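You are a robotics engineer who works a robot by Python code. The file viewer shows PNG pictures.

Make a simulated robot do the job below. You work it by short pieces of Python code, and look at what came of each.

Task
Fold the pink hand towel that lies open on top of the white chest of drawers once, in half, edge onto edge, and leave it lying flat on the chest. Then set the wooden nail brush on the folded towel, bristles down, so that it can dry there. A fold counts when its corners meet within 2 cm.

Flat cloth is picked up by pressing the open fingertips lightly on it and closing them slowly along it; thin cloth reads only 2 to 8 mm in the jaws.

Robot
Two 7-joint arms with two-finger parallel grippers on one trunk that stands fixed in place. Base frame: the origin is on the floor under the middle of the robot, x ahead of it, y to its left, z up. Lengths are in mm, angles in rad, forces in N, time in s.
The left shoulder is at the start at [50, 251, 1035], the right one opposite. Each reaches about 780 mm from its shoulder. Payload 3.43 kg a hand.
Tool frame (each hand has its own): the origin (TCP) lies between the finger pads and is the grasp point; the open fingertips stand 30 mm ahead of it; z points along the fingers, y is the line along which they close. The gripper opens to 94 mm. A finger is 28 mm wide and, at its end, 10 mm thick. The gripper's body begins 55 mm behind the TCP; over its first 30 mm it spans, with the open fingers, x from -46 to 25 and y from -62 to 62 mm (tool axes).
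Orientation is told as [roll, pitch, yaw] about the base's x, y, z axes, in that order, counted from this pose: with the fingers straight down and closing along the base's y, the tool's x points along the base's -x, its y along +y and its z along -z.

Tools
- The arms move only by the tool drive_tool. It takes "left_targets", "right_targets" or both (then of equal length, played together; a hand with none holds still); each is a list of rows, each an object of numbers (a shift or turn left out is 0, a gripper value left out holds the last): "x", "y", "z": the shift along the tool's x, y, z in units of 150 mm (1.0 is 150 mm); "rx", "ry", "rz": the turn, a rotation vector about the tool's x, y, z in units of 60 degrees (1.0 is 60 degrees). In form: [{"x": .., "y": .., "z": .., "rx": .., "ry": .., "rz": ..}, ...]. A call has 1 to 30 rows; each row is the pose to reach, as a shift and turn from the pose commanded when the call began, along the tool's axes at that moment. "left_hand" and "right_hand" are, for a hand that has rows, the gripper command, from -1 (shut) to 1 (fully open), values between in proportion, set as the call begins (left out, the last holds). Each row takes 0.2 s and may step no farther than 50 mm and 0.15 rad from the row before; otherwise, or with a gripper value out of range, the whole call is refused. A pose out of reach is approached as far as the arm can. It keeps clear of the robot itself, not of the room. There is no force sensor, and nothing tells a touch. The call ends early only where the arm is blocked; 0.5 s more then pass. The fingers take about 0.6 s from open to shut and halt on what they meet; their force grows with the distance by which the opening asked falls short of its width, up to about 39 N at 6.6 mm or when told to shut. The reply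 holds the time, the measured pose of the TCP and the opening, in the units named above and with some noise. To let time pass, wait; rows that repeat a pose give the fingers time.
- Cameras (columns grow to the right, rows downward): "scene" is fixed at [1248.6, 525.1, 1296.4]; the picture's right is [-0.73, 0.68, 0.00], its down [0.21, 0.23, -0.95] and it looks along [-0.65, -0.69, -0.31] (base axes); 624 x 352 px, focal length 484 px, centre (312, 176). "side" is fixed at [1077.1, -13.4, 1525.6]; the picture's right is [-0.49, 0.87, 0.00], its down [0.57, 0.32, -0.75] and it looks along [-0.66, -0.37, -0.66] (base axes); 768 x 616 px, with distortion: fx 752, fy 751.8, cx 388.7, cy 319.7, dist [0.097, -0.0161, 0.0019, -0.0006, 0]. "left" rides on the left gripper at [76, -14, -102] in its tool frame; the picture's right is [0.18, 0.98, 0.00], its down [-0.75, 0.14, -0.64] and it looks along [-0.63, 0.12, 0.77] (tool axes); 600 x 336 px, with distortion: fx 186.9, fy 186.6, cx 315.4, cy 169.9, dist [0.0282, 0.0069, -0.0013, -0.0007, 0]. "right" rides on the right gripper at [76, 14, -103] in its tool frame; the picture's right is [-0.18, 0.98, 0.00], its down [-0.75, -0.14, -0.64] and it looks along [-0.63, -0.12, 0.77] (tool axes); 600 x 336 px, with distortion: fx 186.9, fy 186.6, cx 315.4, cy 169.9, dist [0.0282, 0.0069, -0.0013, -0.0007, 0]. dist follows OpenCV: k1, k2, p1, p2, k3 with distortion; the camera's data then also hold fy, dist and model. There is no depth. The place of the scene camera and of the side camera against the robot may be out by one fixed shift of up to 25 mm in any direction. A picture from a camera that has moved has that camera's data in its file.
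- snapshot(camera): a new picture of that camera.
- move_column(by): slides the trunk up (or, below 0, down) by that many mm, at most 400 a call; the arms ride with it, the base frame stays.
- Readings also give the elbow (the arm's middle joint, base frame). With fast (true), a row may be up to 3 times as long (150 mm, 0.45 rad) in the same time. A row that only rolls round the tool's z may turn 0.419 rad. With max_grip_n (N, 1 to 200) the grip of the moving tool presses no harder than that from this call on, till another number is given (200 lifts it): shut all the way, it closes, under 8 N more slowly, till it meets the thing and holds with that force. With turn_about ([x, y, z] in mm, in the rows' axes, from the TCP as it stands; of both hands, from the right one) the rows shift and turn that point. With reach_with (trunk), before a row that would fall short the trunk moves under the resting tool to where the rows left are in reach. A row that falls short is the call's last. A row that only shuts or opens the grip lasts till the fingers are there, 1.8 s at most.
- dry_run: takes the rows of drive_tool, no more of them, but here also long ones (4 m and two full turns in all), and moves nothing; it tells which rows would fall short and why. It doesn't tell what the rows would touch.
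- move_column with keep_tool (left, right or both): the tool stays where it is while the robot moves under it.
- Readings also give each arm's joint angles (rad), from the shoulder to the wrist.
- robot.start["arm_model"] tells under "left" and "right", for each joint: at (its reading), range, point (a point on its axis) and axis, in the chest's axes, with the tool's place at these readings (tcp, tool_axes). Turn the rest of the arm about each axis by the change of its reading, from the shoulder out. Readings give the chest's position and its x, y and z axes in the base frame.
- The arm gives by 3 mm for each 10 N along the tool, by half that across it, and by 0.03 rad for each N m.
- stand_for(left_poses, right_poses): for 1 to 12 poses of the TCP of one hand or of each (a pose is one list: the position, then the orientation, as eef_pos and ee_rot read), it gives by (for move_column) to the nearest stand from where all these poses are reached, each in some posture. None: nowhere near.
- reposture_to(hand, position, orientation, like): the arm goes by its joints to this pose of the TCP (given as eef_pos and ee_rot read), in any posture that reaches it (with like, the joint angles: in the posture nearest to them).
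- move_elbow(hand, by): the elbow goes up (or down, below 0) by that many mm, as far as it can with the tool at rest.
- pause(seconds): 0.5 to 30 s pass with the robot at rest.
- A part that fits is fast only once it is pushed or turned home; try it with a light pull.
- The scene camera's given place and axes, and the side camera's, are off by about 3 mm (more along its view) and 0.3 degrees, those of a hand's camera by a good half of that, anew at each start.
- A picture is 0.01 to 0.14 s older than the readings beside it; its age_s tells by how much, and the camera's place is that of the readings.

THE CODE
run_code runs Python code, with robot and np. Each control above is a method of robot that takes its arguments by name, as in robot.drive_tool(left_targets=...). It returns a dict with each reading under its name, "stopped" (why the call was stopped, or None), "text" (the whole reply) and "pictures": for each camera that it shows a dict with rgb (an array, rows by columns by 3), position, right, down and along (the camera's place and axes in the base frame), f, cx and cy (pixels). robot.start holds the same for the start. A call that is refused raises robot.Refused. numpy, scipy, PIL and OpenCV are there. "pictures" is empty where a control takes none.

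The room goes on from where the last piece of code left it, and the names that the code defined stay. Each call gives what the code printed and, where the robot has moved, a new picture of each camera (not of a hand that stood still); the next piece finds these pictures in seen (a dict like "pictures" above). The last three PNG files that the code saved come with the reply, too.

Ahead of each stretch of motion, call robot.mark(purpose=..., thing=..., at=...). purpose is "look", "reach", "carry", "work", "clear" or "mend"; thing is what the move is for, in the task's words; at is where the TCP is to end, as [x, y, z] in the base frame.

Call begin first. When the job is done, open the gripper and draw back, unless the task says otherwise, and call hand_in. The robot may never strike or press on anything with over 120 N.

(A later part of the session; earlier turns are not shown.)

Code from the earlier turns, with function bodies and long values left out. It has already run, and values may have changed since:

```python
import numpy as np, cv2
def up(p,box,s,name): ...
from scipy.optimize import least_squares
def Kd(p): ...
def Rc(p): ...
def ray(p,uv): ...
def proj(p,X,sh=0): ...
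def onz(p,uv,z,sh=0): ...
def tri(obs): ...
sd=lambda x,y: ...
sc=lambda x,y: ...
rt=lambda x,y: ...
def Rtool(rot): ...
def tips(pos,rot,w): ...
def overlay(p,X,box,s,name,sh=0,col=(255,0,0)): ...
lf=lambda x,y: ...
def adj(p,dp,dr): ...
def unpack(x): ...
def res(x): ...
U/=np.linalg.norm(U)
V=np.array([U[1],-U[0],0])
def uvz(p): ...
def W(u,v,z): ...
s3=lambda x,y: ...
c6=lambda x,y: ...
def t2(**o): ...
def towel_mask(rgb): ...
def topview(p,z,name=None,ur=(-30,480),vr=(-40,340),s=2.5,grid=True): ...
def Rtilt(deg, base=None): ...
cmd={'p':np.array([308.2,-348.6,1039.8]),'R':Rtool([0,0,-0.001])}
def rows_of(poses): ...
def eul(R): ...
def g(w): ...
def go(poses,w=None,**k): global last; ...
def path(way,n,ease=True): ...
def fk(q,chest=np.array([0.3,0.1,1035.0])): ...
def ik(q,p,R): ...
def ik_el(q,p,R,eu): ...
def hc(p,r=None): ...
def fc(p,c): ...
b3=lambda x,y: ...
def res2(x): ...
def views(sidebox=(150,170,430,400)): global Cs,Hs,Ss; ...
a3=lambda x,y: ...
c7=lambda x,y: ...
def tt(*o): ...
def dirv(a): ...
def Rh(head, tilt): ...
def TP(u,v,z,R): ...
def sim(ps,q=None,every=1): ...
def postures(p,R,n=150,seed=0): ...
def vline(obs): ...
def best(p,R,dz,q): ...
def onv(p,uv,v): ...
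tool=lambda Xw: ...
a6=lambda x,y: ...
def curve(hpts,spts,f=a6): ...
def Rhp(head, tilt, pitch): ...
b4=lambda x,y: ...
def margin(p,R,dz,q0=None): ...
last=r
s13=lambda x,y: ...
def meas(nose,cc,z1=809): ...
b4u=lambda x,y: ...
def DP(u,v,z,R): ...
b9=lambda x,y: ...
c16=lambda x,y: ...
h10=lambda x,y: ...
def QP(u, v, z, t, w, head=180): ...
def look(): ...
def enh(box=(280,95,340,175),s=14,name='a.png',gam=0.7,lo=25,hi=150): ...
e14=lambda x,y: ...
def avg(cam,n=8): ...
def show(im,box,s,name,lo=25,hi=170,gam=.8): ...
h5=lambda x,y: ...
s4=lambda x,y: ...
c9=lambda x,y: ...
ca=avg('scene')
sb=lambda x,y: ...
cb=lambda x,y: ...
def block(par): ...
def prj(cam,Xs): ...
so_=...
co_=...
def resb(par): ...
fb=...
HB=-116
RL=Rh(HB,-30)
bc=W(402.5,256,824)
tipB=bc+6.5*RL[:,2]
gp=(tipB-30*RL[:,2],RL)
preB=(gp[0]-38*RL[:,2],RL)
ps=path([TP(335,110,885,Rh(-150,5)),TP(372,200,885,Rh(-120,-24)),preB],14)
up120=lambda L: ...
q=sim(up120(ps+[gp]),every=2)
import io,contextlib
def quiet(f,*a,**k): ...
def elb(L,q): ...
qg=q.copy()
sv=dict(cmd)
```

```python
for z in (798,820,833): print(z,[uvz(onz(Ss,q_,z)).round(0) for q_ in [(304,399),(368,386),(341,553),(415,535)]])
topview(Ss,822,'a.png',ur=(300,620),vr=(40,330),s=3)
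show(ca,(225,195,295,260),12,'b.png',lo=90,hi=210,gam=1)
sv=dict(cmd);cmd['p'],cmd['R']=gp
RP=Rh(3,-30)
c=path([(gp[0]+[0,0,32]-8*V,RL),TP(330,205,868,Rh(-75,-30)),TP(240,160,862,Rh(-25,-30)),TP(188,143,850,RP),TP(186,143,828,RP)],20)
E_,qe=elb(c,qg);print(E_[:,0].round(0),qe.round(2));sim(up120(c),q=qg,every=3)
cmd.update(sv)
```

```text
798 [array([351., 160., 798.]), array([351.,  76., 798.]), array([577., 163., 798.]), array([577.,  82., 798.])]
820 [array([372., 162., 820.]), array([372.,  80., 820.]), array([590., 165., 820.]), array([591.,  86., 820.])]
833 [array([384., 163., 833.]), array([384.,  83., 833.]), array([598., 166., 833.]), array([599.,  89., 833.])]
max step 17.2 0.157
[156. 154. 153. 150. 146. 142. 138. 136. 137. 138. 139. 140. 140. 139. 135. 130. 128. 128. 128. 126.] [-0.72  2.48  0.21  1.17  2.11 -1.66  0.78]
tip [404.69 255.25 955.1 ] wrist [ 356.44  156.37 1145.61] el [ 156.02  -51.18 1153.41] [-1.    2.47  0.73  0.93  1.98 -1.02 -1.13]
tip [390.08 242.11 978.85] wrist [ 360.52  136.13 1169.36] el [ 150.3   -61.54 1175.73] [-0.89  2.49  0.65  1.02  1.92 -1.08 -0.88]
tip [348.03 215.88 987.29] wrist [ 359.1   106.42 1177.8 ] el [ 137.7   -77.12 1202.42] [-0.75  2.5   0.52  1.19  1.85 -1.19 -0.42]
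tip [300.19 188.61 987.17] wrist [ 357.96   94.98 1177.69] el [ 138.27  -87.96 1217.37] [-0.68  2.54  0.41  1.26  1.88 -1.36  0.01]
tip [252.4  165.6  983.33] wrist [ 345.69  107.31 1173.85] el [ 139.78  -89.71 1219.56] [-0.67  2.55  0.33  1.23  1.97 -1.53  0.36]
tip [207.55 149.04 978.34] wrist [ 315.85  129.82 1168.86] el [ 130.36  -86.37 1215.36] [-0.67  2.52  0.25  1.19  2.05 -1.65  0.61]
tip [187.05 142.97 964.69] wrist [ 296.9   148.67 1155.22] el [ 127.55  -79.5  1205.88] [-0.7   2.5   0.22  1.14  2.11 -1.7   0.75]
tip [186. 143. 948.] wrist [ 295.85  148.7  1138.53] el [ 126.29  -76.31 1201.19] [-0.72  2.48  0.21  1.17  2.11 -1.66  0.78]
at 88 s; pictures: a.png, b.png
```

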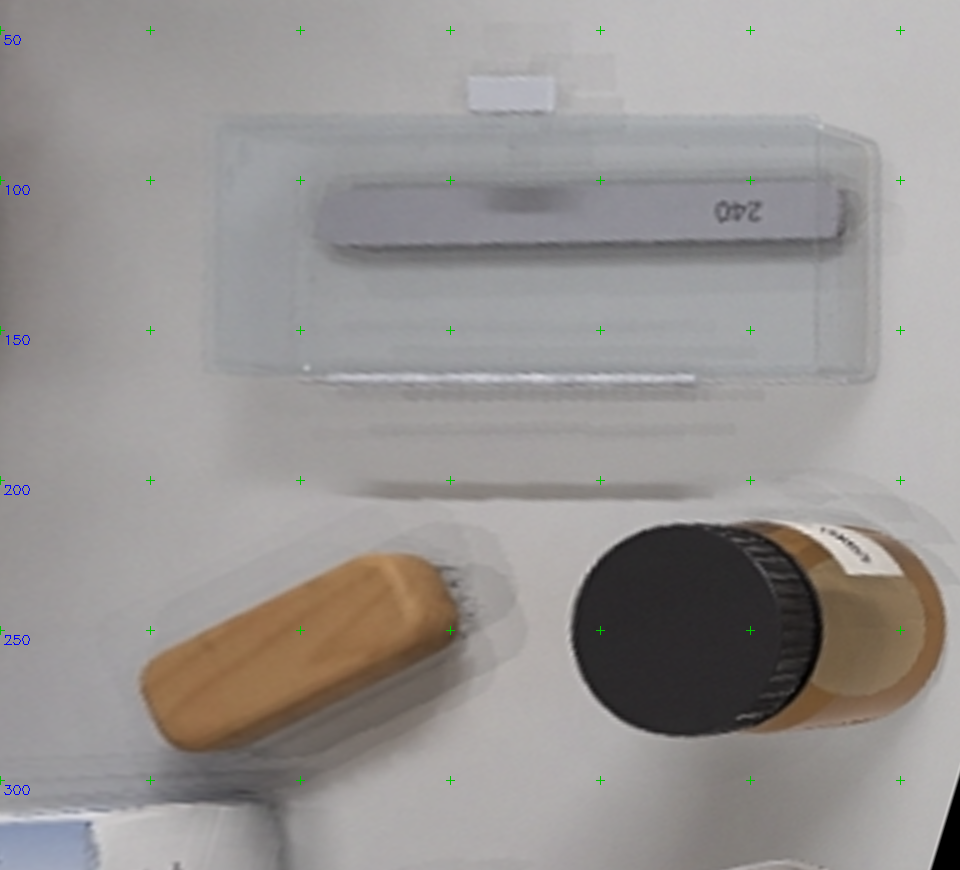

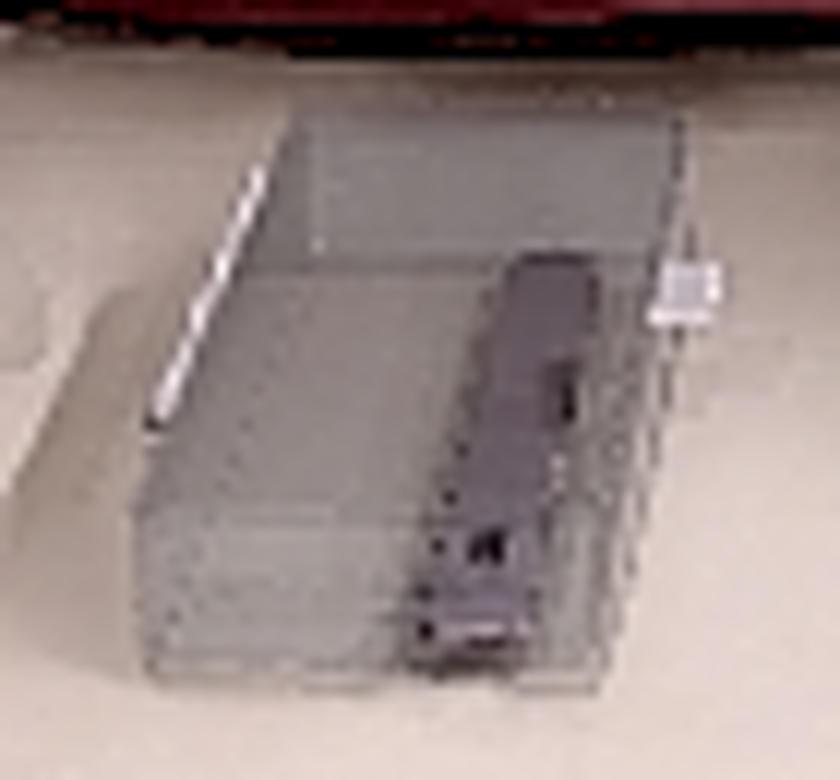

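```python
robot.mark(purpose='reach',thing='wooden nail brush',at=list(map(float,gp[0])))
ps=path([TP(335,110,883,Rh(-150,5)),TP(372,200,882,Rh(-120,-24)),preB],18)
go(ps,w=53)
views((150,340,330,500))
up(Hs,(200,40,420,210),5,'a.png');up(Cs,(170,150,260,235),10,'c.png')
```

```text
max step 16.6 0.137
t 92.4 tcp [387.44 228.06 876.9 ] err [-1.58 -0.3  -0.36] rot err [-0.06 -0.    0.06] w 53.7 elbow [ 136.4   -55.72 1043.7 ] chest z 913.4
at 92 s; pictures: scene, right, side, b.png, a.png, c.png
```

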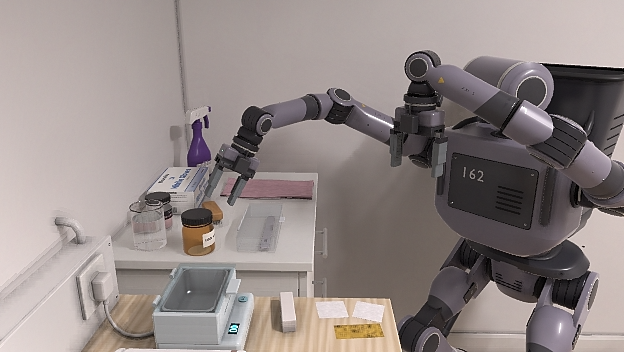

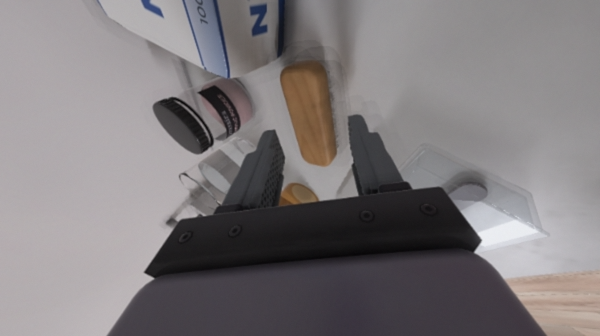

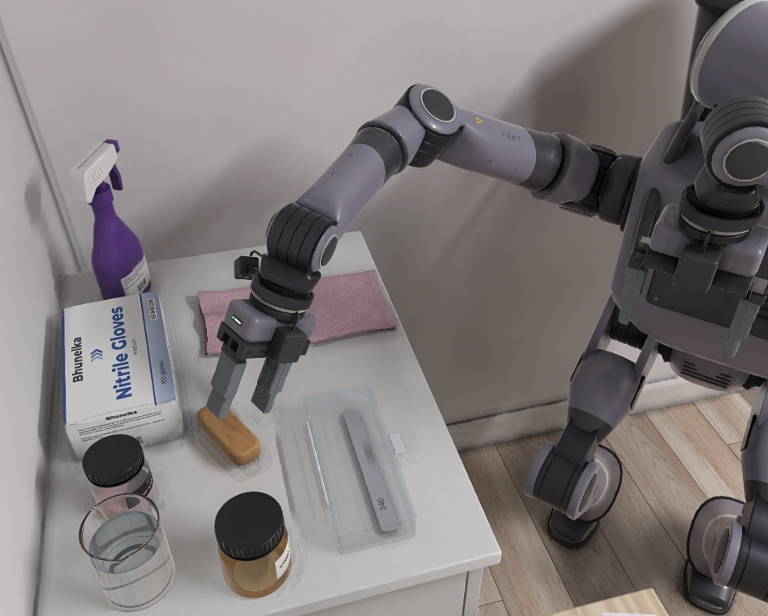

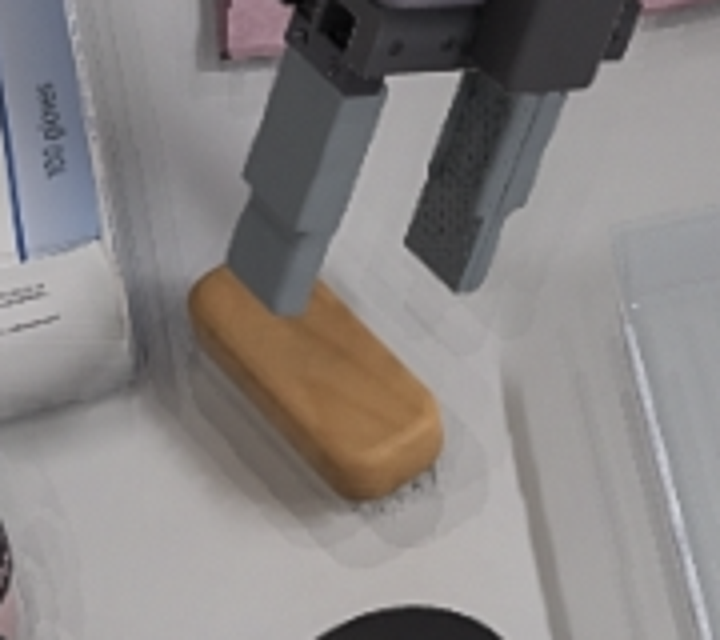

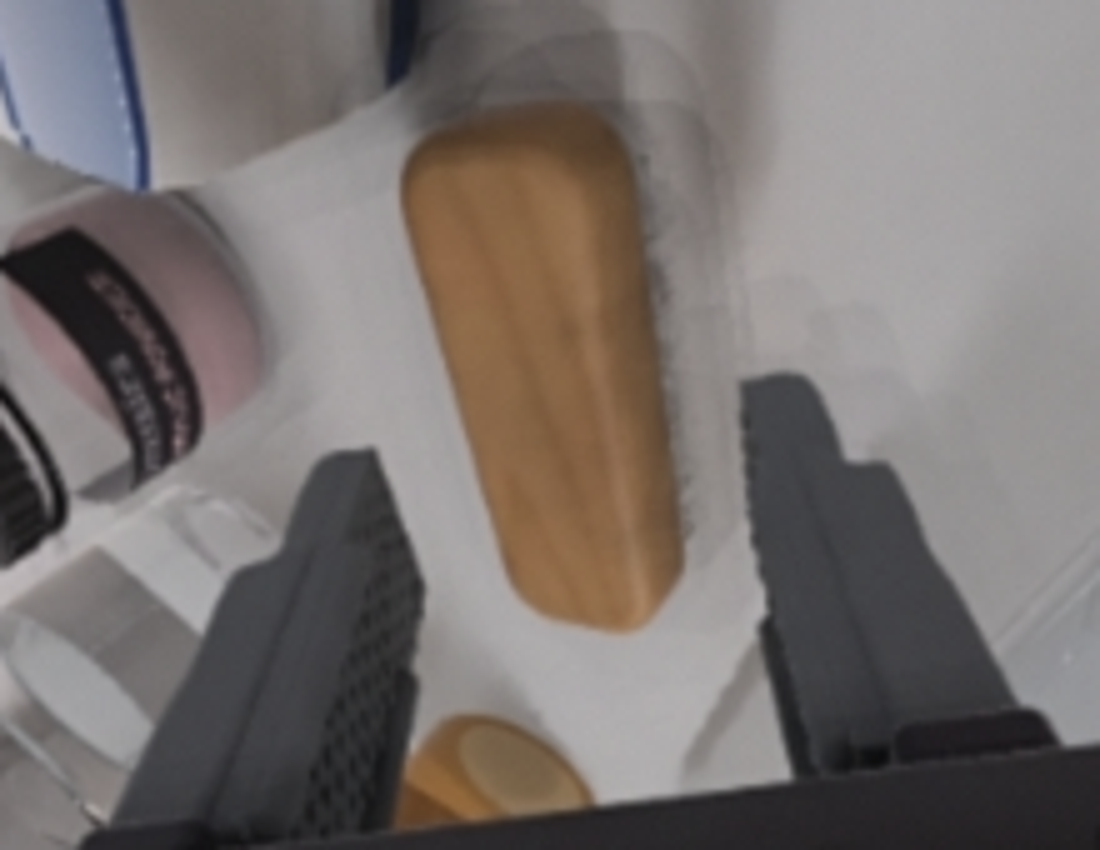

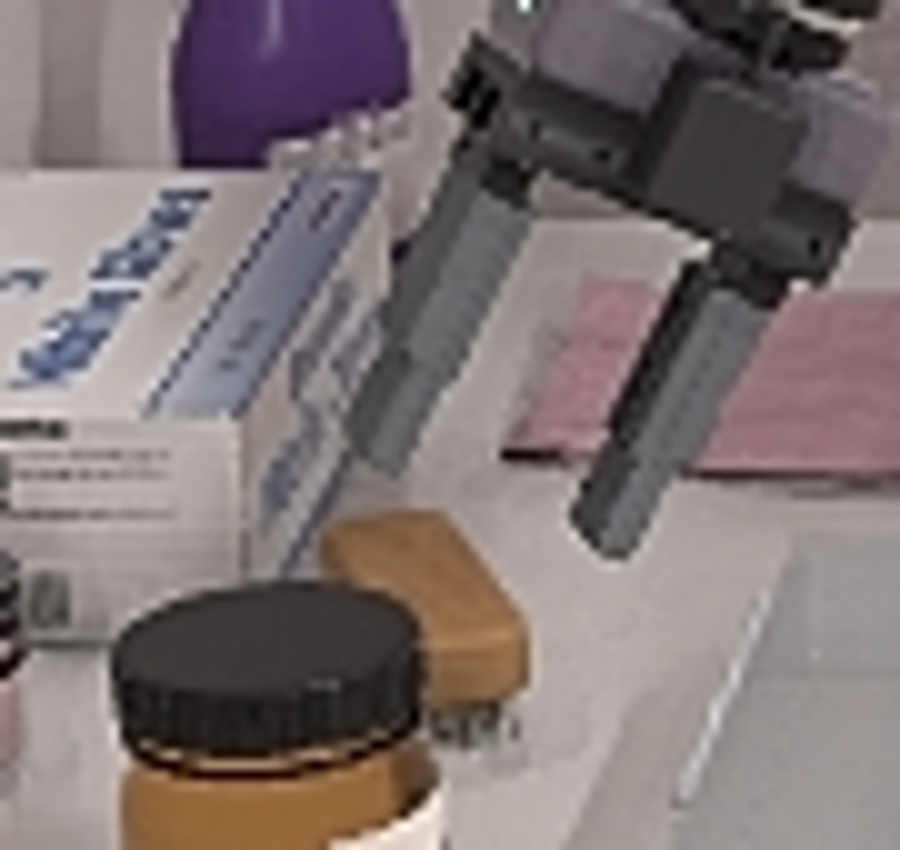

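```python
hb=lambda x,y:(200+x/5-.5,40+y/5-.5)
ho_=[hb(*q) for q in [(401,185),(415,148),(470,118),(540,101),(590,103),(620,130),(636,185),(652,300),(668,420),(684,550),(672,595),(635,630),(590,630),(540,615),(510,580),(470,440),(432,300)]]
def resb(par):
    Xs=block(par);out=[]
    for cam,ob in ((Ss,so_),(Cs,co_),(Hs,ho_)):
        hull=cv2.convexHull((prj(cam,Xs)*100).astype(np.float32))
        out+=[cv2.pointPolygonTest(hull,(float(o[0]*100),float(o[1]*100)),True)/100 for o in ob]
    return np.array(out)
fb=least_squares(resb,fb.x,jac=lambda p:np.array([(resb(p+.2*e)-resb(p-.2*e))/.4 for e in np.eye(8)]).T)
print(fb.x.round(1),np.abs(fb.fun).max().round(2),fb.fun.std().round(2))
Rm=Rtool(last['right_ee_rot']);pm=np.array(last['right_eef_pos'])
Xs=block(fb.x);Tl=(Xs-pm)@Rm;print('tool y',Tl[:,1].min().round(1),Tl[:,1].max().round(1),'z at those',Tl[Tl[:,1].argmin(),2].round(1),Tl[Tl[:,1].argmax(),2].round(1),'centre',tool(W(fb.x[0],fb.x[1],(fb.x[5]+fb.x[6])/2)).round(1))
# lower finger inner tip corners seen in the fixed cameras
s4b=lambda x,y:(150+x/4-.5,340+y/4-.5); c10=lambda x,y:(170+x/10-.5,150+y/10-.5)
for nm,a_,b_,ref in (('lo +x',s4b(404,243),c10(570,515),(14,26.85,30)),('lo -x',s4b(456,293),c10(607,558),(-14,26.85,30))):
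    X,e=tri([(Ss,a_),(Cs,b_)]);print(nm,tool(X).round(1),ref,'pred side',((prj(Ss,(pm+Rm@np.array(ref))[None])[0]-[150,340]+.5)*4).round(0),'pred scene',((prj(Cs,(pm+Rm@np.array(ref))[None])[0]-[170,150]+.5)*10).round(0))
```

```text
[402.3 256.7 -26.2  93.5  34.3 833.6 815.3  10.5] 0.65 0.26
tool y -20.1 17.3 z at those 62.6 59.9 centre [-0.9 -1.7 61.6]
lo +x [13.4 28.8 30. ] (14, 26.85, 30) pred side [399. 241.] pred scene [561. 513.]
lo -x [-10.4  32.7  32. ] (-14, 26.85, 30) pred side [453. 294.] pred scene [590. 549.]
at 92 s; pictures: none, as the robot has not moved
```

```python
pg=pm+Rm@np.array([-0.9,-3.4,39.0]); pg=pg+0.8*U
RL=Rh(-116.2,-30)
robot.mark(purpose='reach',thing='wooden nail brush',at=list(map(float,pg)))
go(path([(pg-20*RL[:,2],RL),(pg,RL)],6),w=49)
views((150,340,330,500))
up(Hs,(200,40,420,210),5,'a.png');up(Cs,(170,165,260,240),10,'c.png')
```

```text
max step 8.5 0.001
t 94.0 tcp [397.86 248.42 844.8 ] err [-1.03  0.56 -0.03] rot err [-0.12  0.01 -0.02] w 49.6 elbow [ 160.32  -46.75 1025.9 ] chest z 913.4
at 94 s; pictures: scene, right, side, b.png, a.png, c.png
```

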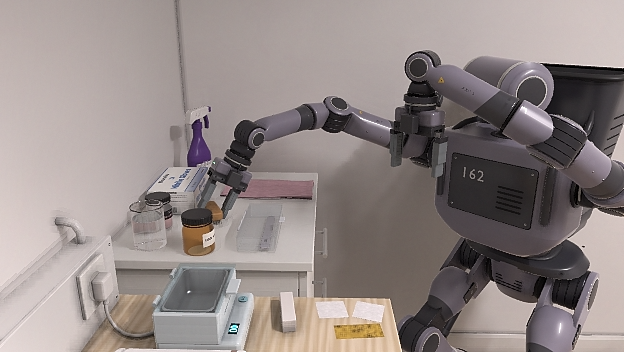

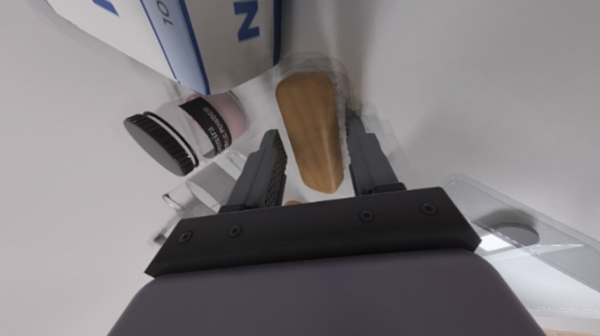

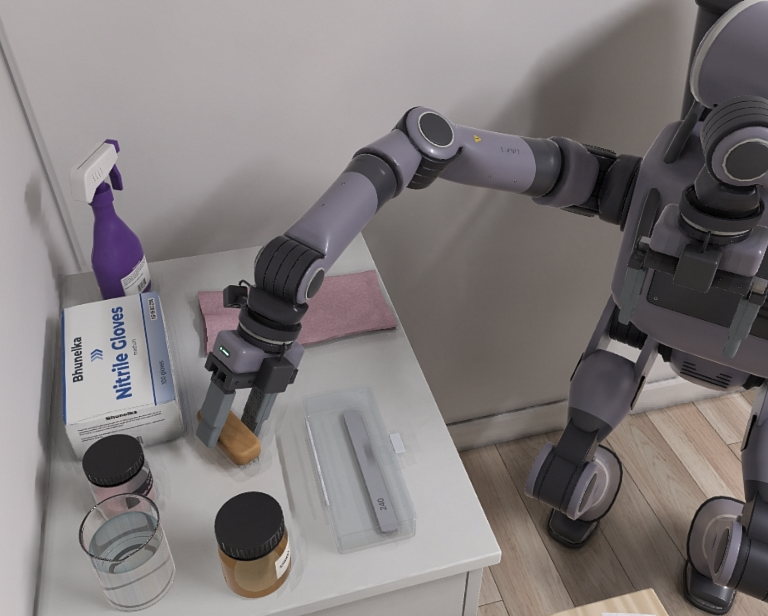

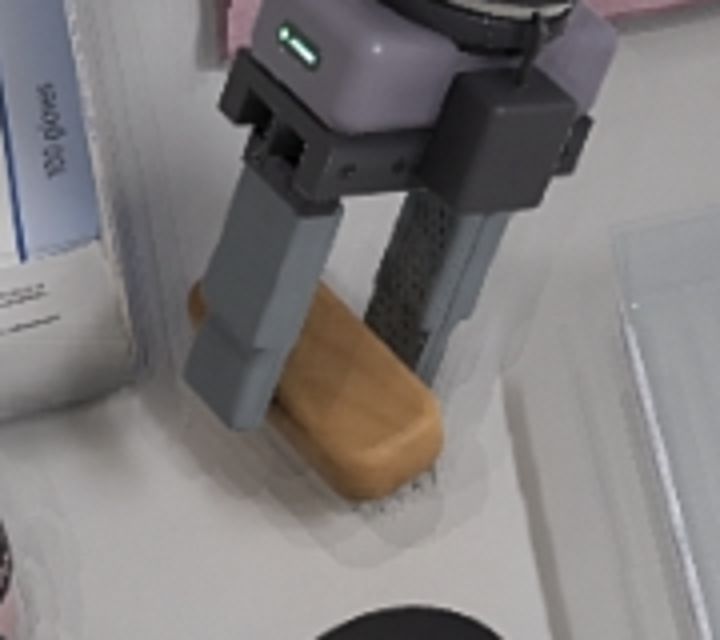

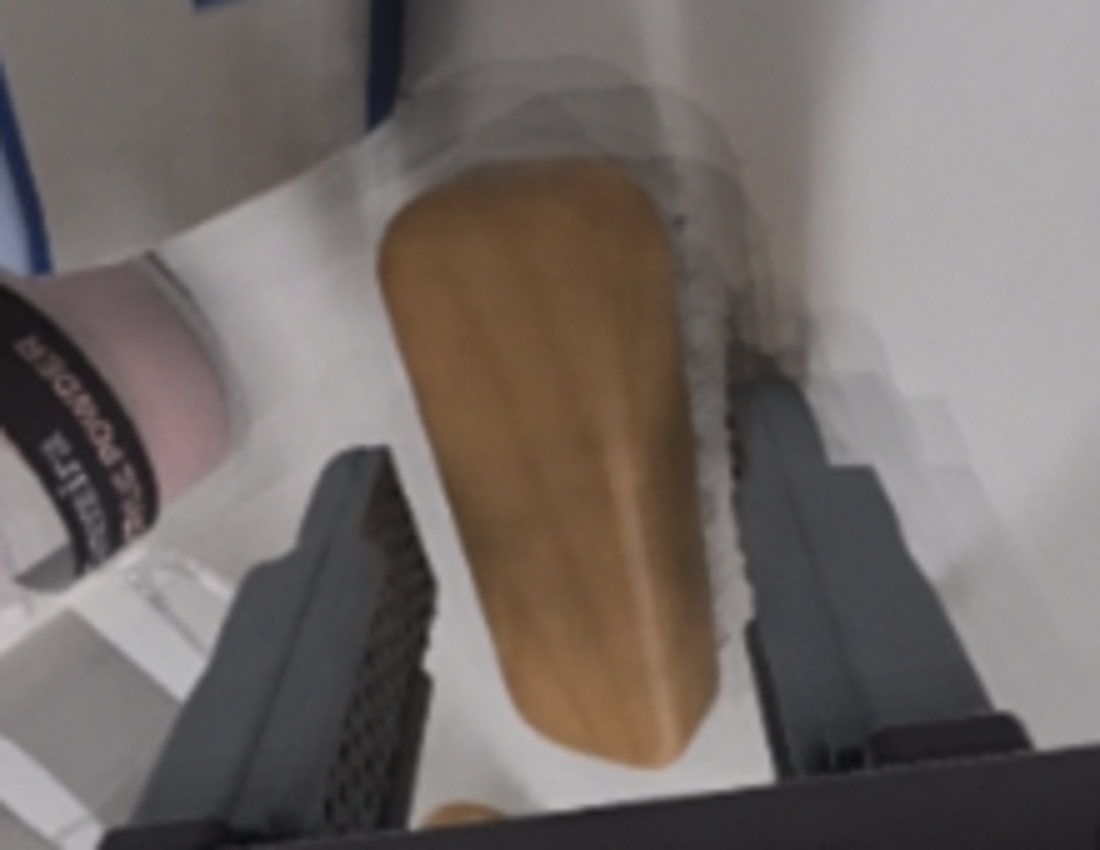

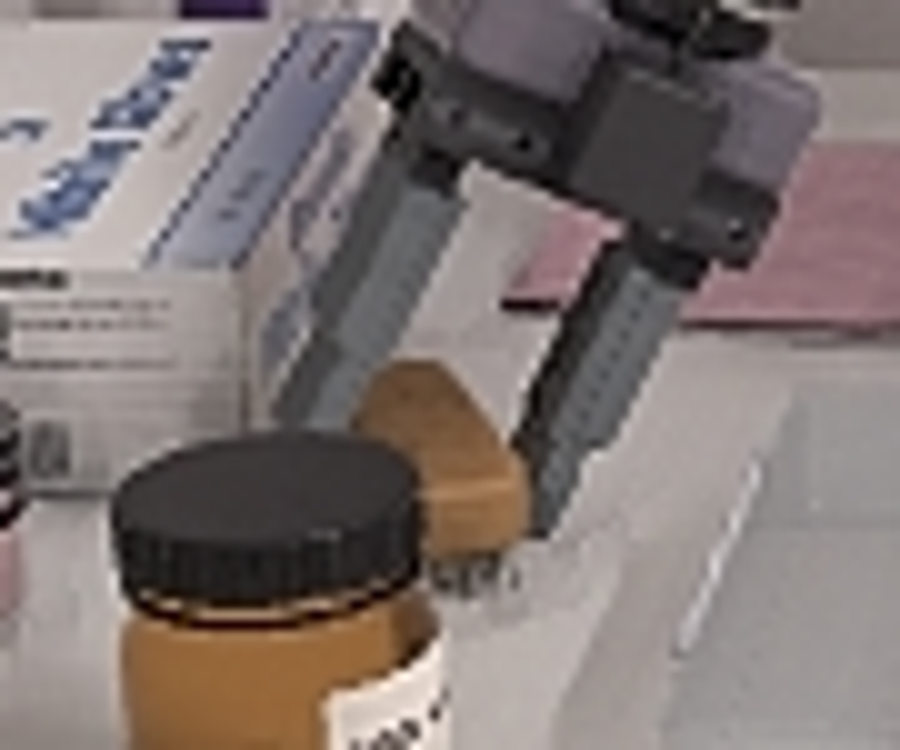

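```python
Hg=Hs
go([(cmd['p'],cmd['R'])],w=0,max_grip_n=15)
views((150,340,330,500))
up(Hs,(200,40,420,210),5,'a.png');up(Cs,(170,165,260,240),10,'c.png')
```

```text
t 95.3 tcp [396.51 248.62 844.4 ] err [-2.37  0.77 -0.43] rot err [-0.12  0.01 -0.02] w 38.2 elbow [ 156.23  -47.9  1024.  ] chest z 913.4
at 95 s; pictures: scene, right, side, b.png, a.png, c.png
```

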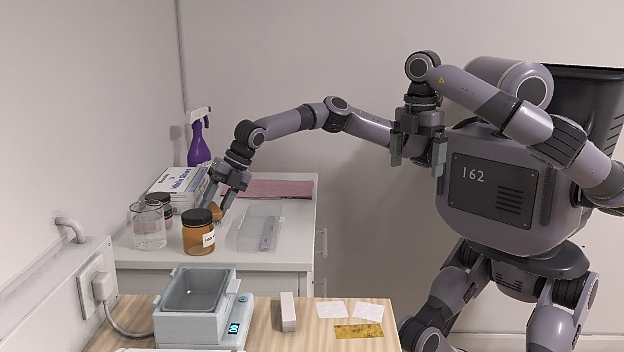

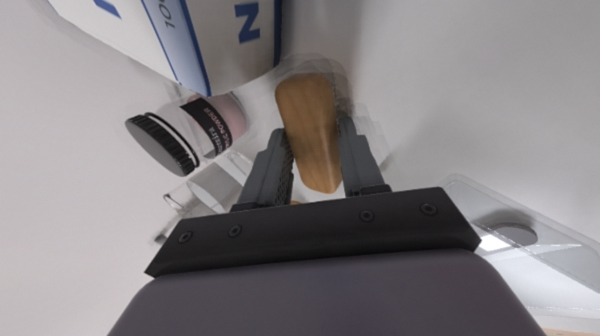

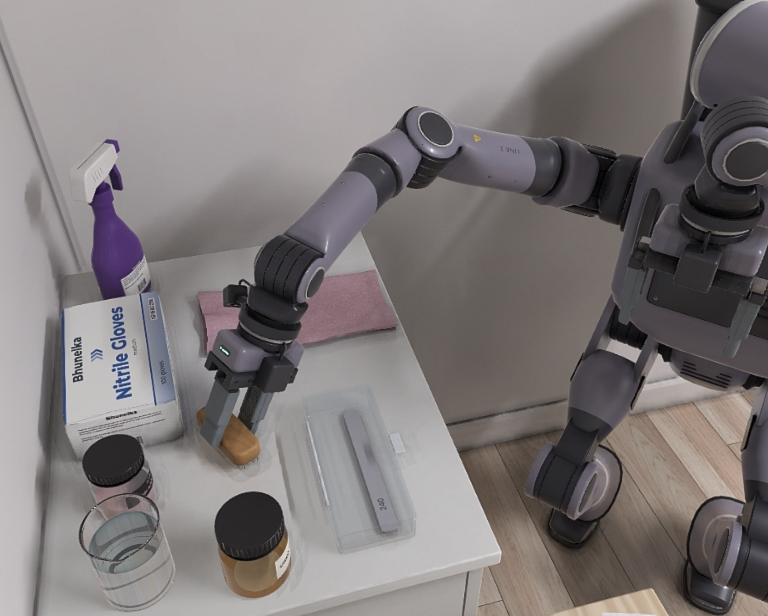

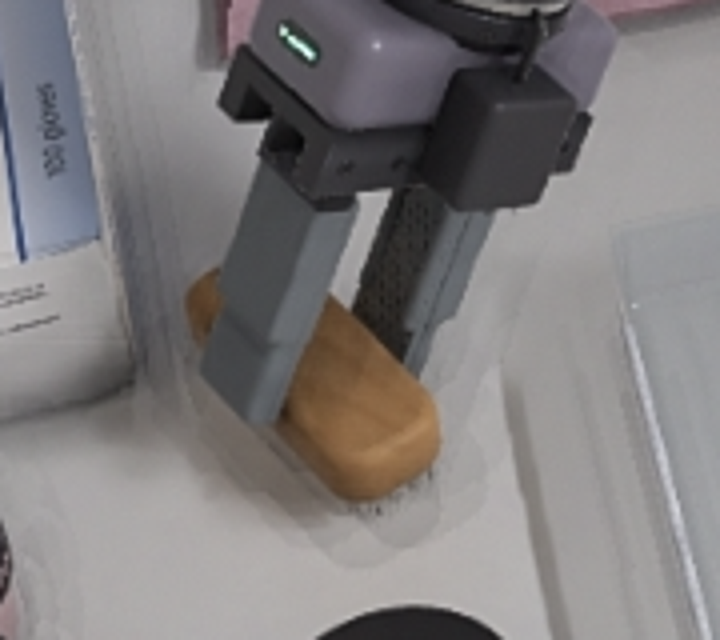

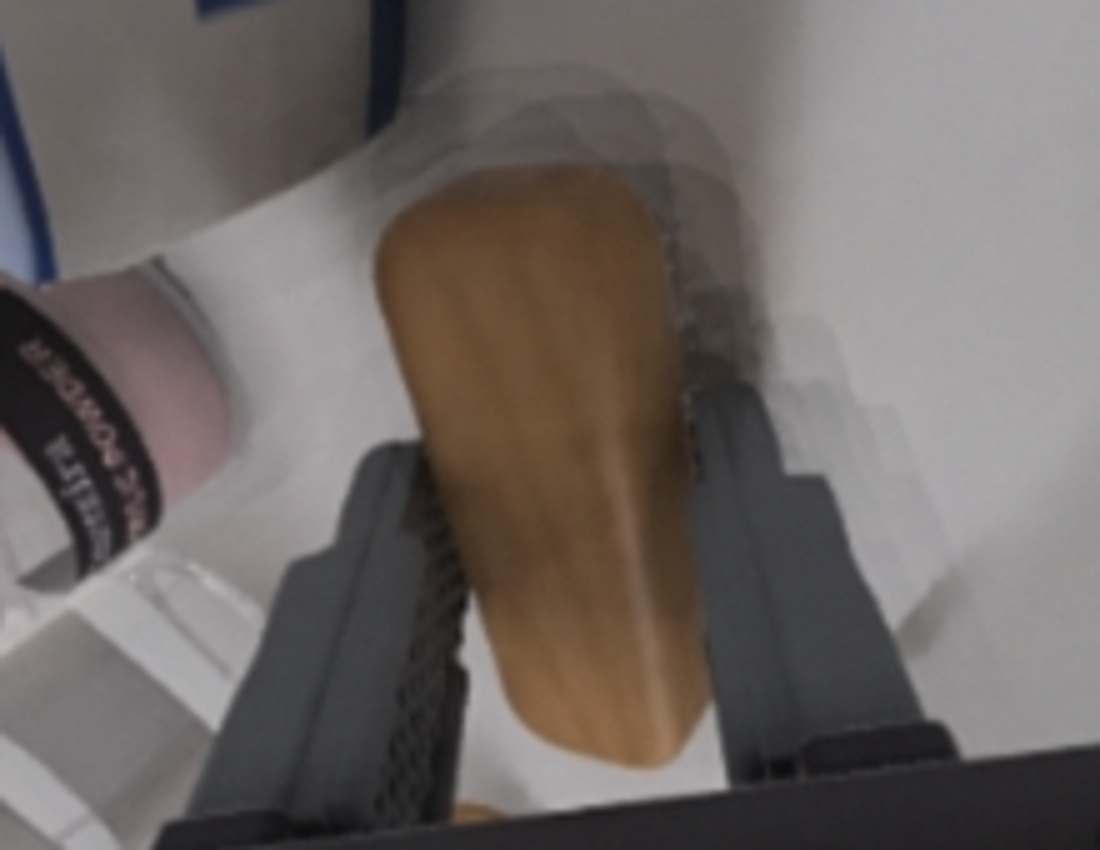

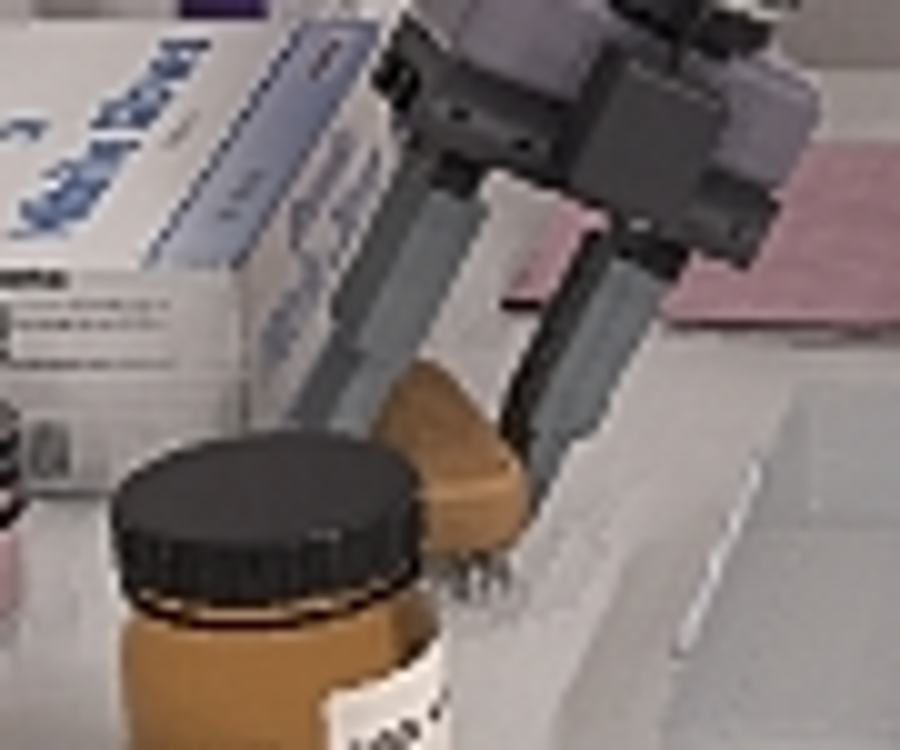

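```python
RP=Rh(3,-30)
place=TP(181,141,830,RP)
c=path([(cmd['p']+[0,0,22]-3*V,RL),TP(350,222,862,Rh(-96,-30)),TP(255,172,862,Rh(-48,-30)),TP(196,146,858,Rh(-8,-30)),TP(181,141,846,RP)],24)
E_,qe=elb(c,np.array(last['right_joint angles']));print(E_[:,0].round(0),qe.round(2))
d=robot.dry_run(right_targets=rows_of(c+[place]));print(d['text'])
if 'every row is in reach' in d['text'] and E_[:,0].min()>0:
    robot.mark(purpose='carry',thing='wooden nail brush',at=list(map(float,place[0])))
    go(c)
    views((180,200,440,380))
    up(Hs,(200,40,420,210),5,'a.png');up(Cs,(210,140,330,210),9,'c.png')
```

```text
max step 16.3 0.128
[160. 159. 157. 151. 141. 129. 118. 114. 111. 109. 108. 108. 108. 109. 111. 113. 115. 117. 118. 119. 119. 119. 119. 118.] [-0.68  2.47  0.23  1.16  2.08 -1.71  0.76]
every row is in reach
t 100.6 tcp [194.32 141.12 872.9 ] err [-1.66 -0.67  0.92] rot err [ 0.14 -0.15 -0.11] w 38.2 elbow [  99.78  -70.   1065.  ] chest z 913.9
at 101 s; pictures: scene, right, side, b.png, a.png, c.png
```

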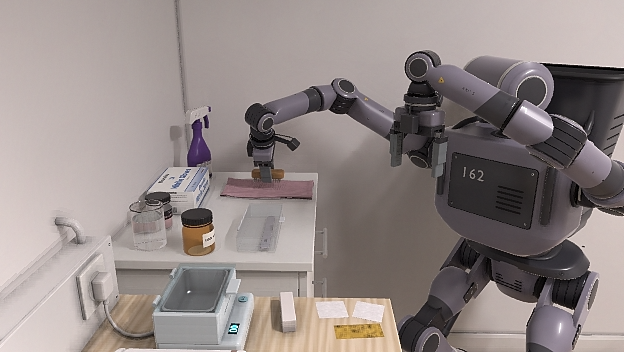

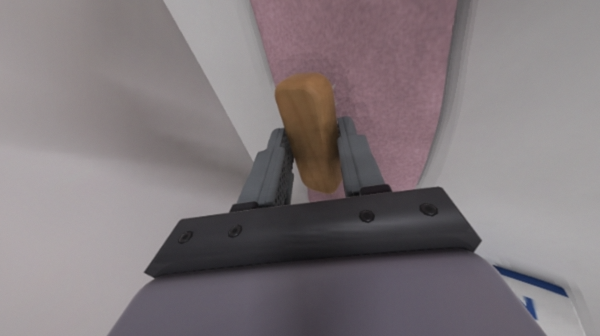

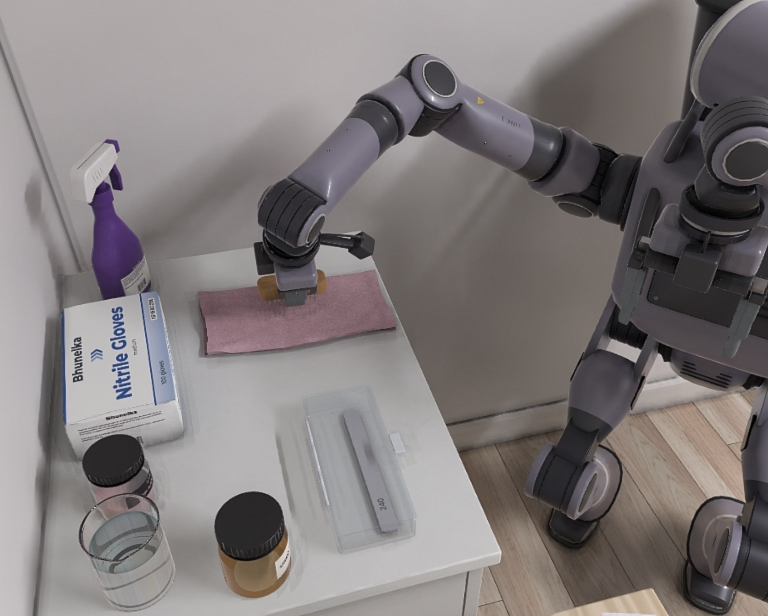

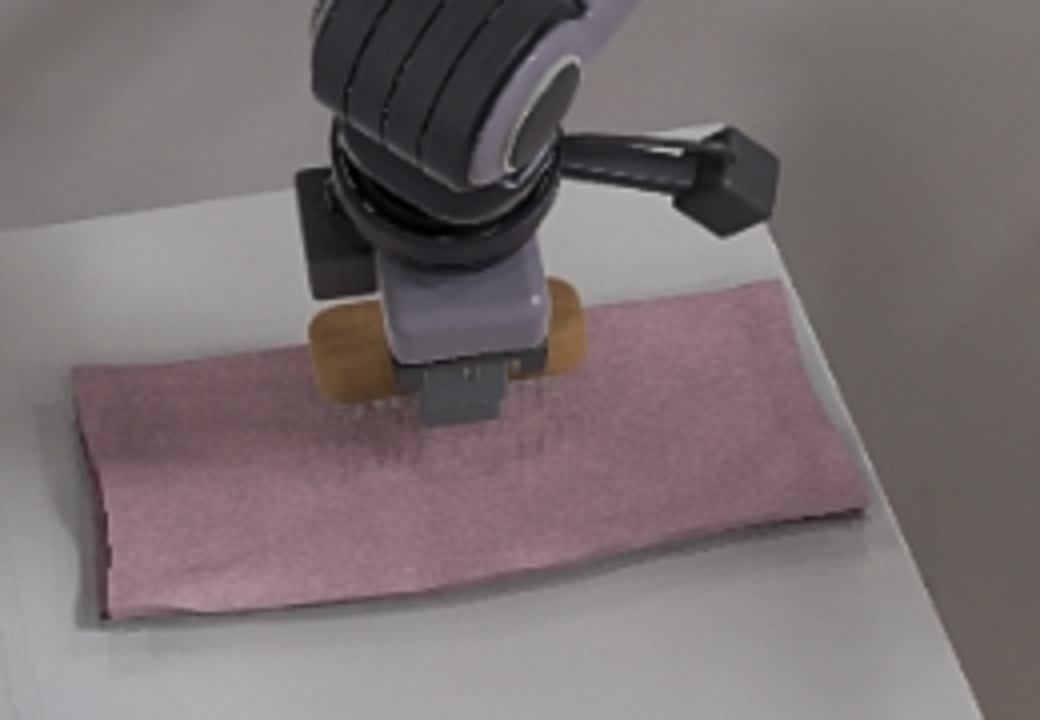

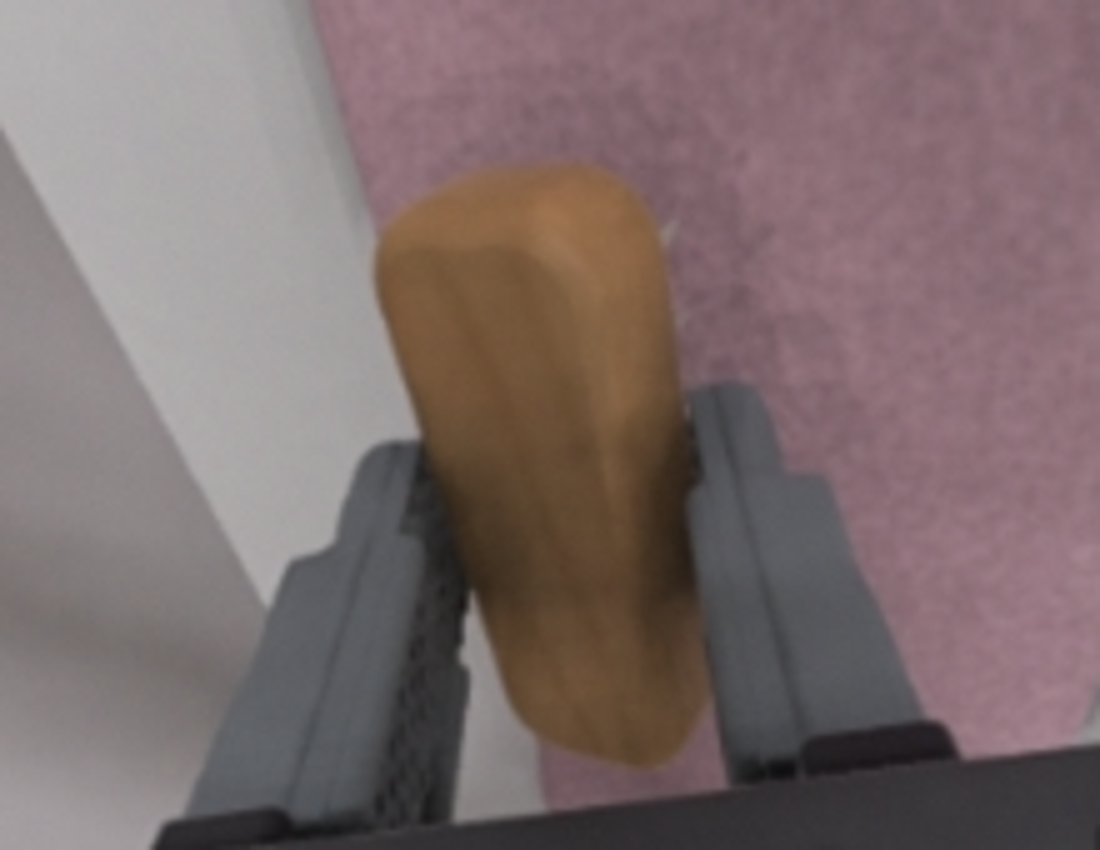

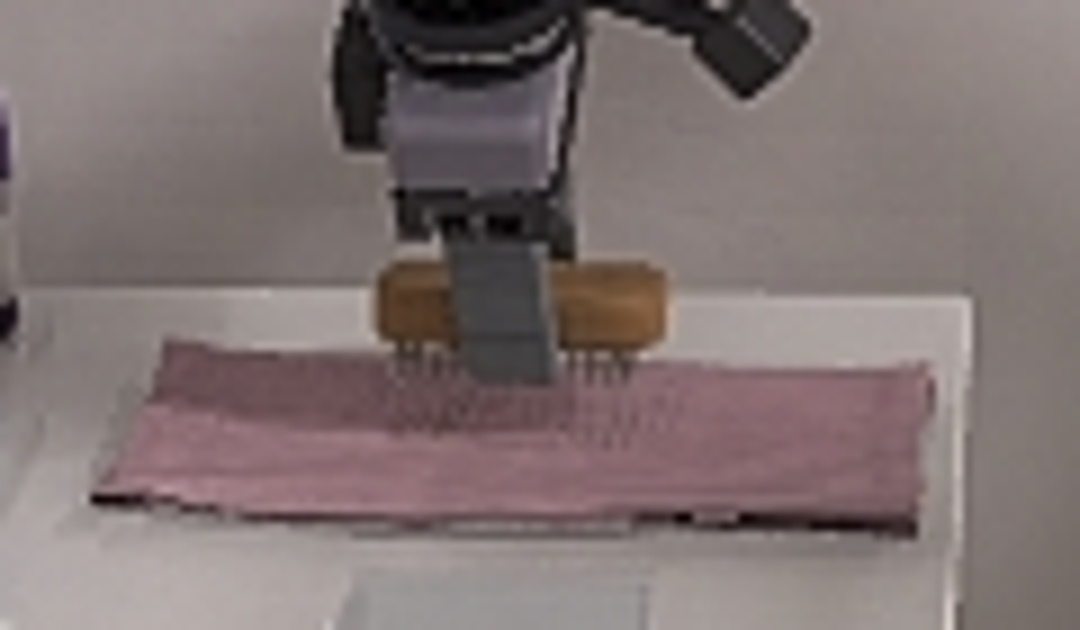

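```python
place=TP(183,141,828.3,RP)
robot.mark(purpose='carry',thing='wooden nail brush',at=list(map(float,place[0])))
go(path([TP(182.5,141,836,RP),place],5))
views((180,200,440,380))
up(Hs,(200,40,420,210),5,'a.png');show(avg('scene'),(240,160,300,200),18,'c.png',lo=10,hi=200,gam=1)
```

```text
max step 4.7 0.0
t 101.9 tcp [198.2  142.62 855.5 ] err [0.22 0.84 1.22] rot err [ 0.06 -0.07  0.06] w 38.2 elbow [ 101.12  -68.51 1061.4 ] chest z 913.9
at 102 s; pictures: scene, right, side, b.png, a.png, c.png
```

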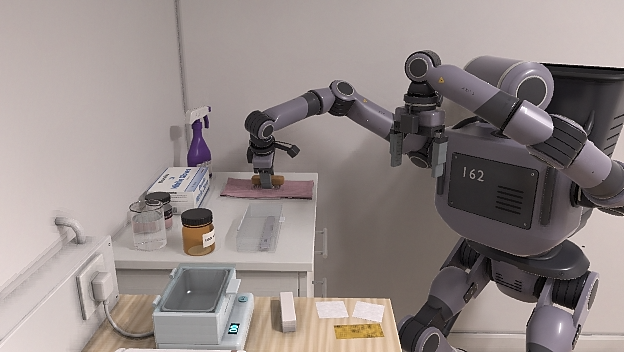

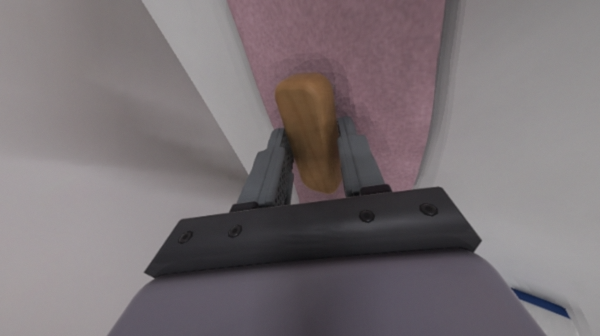

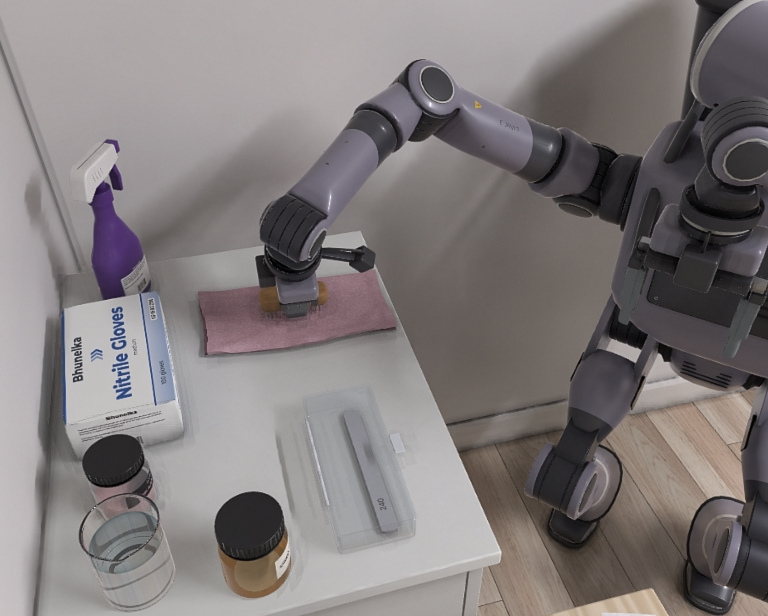

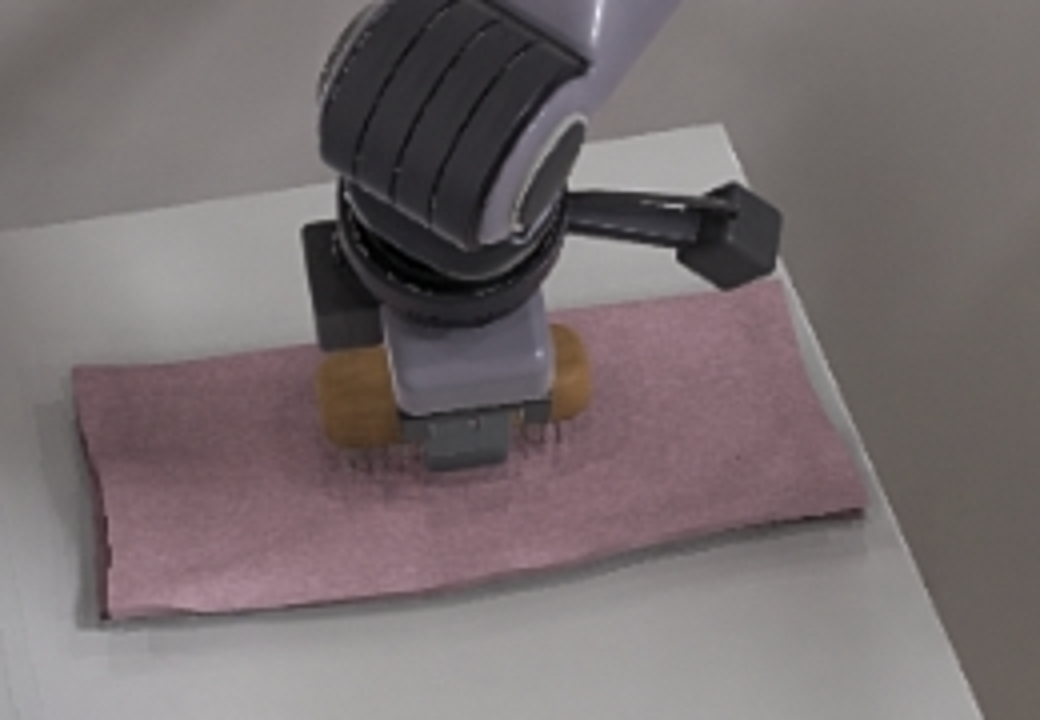

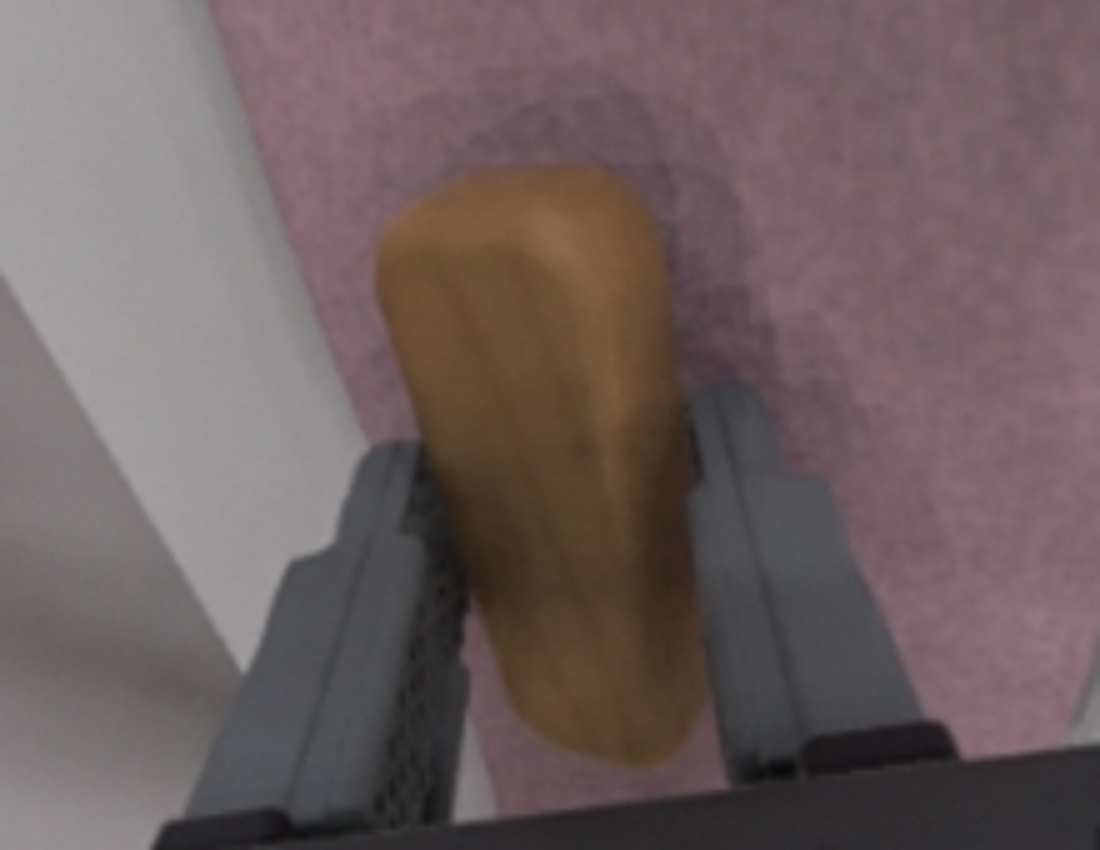

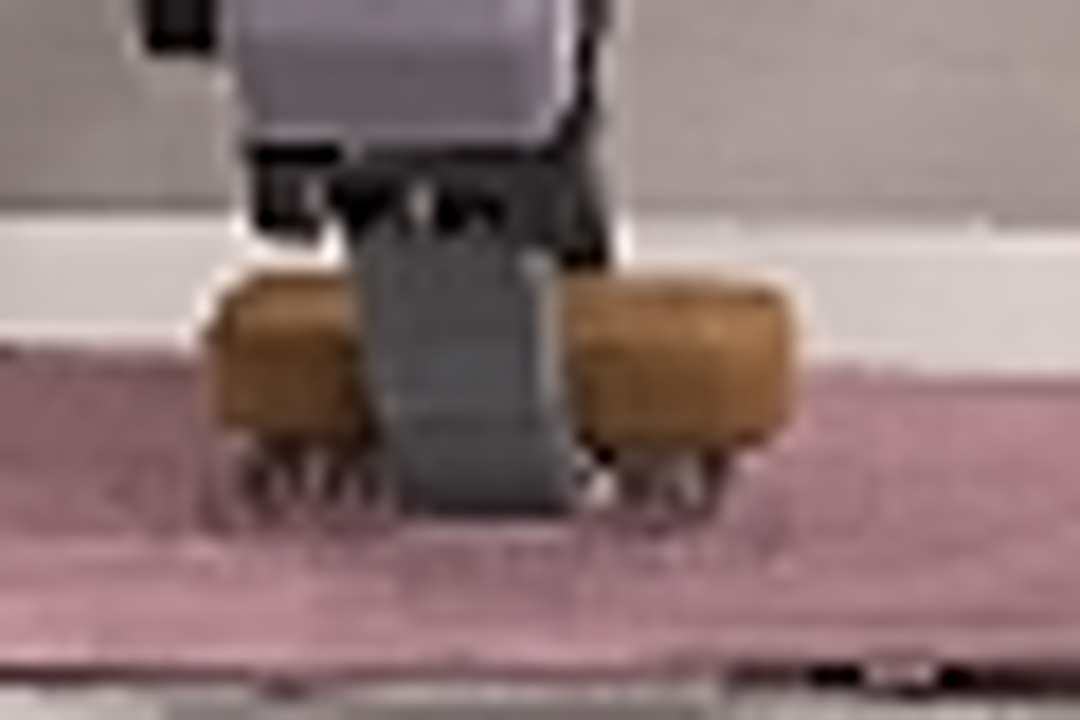

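```python
p0=cmd['p'].copy()
endp=TP(270,70,950,Rh(0,-18))
ret=[(p0-25*RP[:,2],RP),(p0-55*RP[:,2],RP),endp]
robot.mark(purpose='clear',thing='wooden nail brush',at=list(map(float,endp[0])))
go([(p0,RP)],w=49)
c=path(ret,11)
d=robot.dry_run(right_targets=rows_of(c));print(d['text'])
E_,qe=elb(c,np.array(last['right_joint angles']));print(E_[:,0].round(0),qe.round(2))
if 'every row is in reach' in d['text'] and last['right_gripper_width']>46:
    go(c[:4]+c[4:])
views((170,230,430,380))
show(avg('scene'),(210,160,330,210),9,'c.png',lo=10,hi=200,gam=1)
```

```text
t 102.7 tcp [198.13 142.7  855.5 ] err [0.15 0.91 1.22] rot err [ 0.06 -0.07  0.06] w 49.5 elbow [ 100.96  -65.96 1058.7 ] chest z 913.9
max step 20.3 0.036
every row is in reach
[106. 114. 127. 131. 129. 127. 124. 121. 117. 113. 110.] [-0.56  2.49  0.6   1.19  2.13 -1.94  0.93]
t 105.3 tcp [277.6   70.74 978.4 ] err [-1.67  0.74 -0.13] rot err [-0.15 -0.17  0.1 ] w 49.5 elbow [ 111.56 -101.75 1113.2 ] chest z 913.9
at 105 s; pictures: scene, right, side, a.png, b.png, c.png
```

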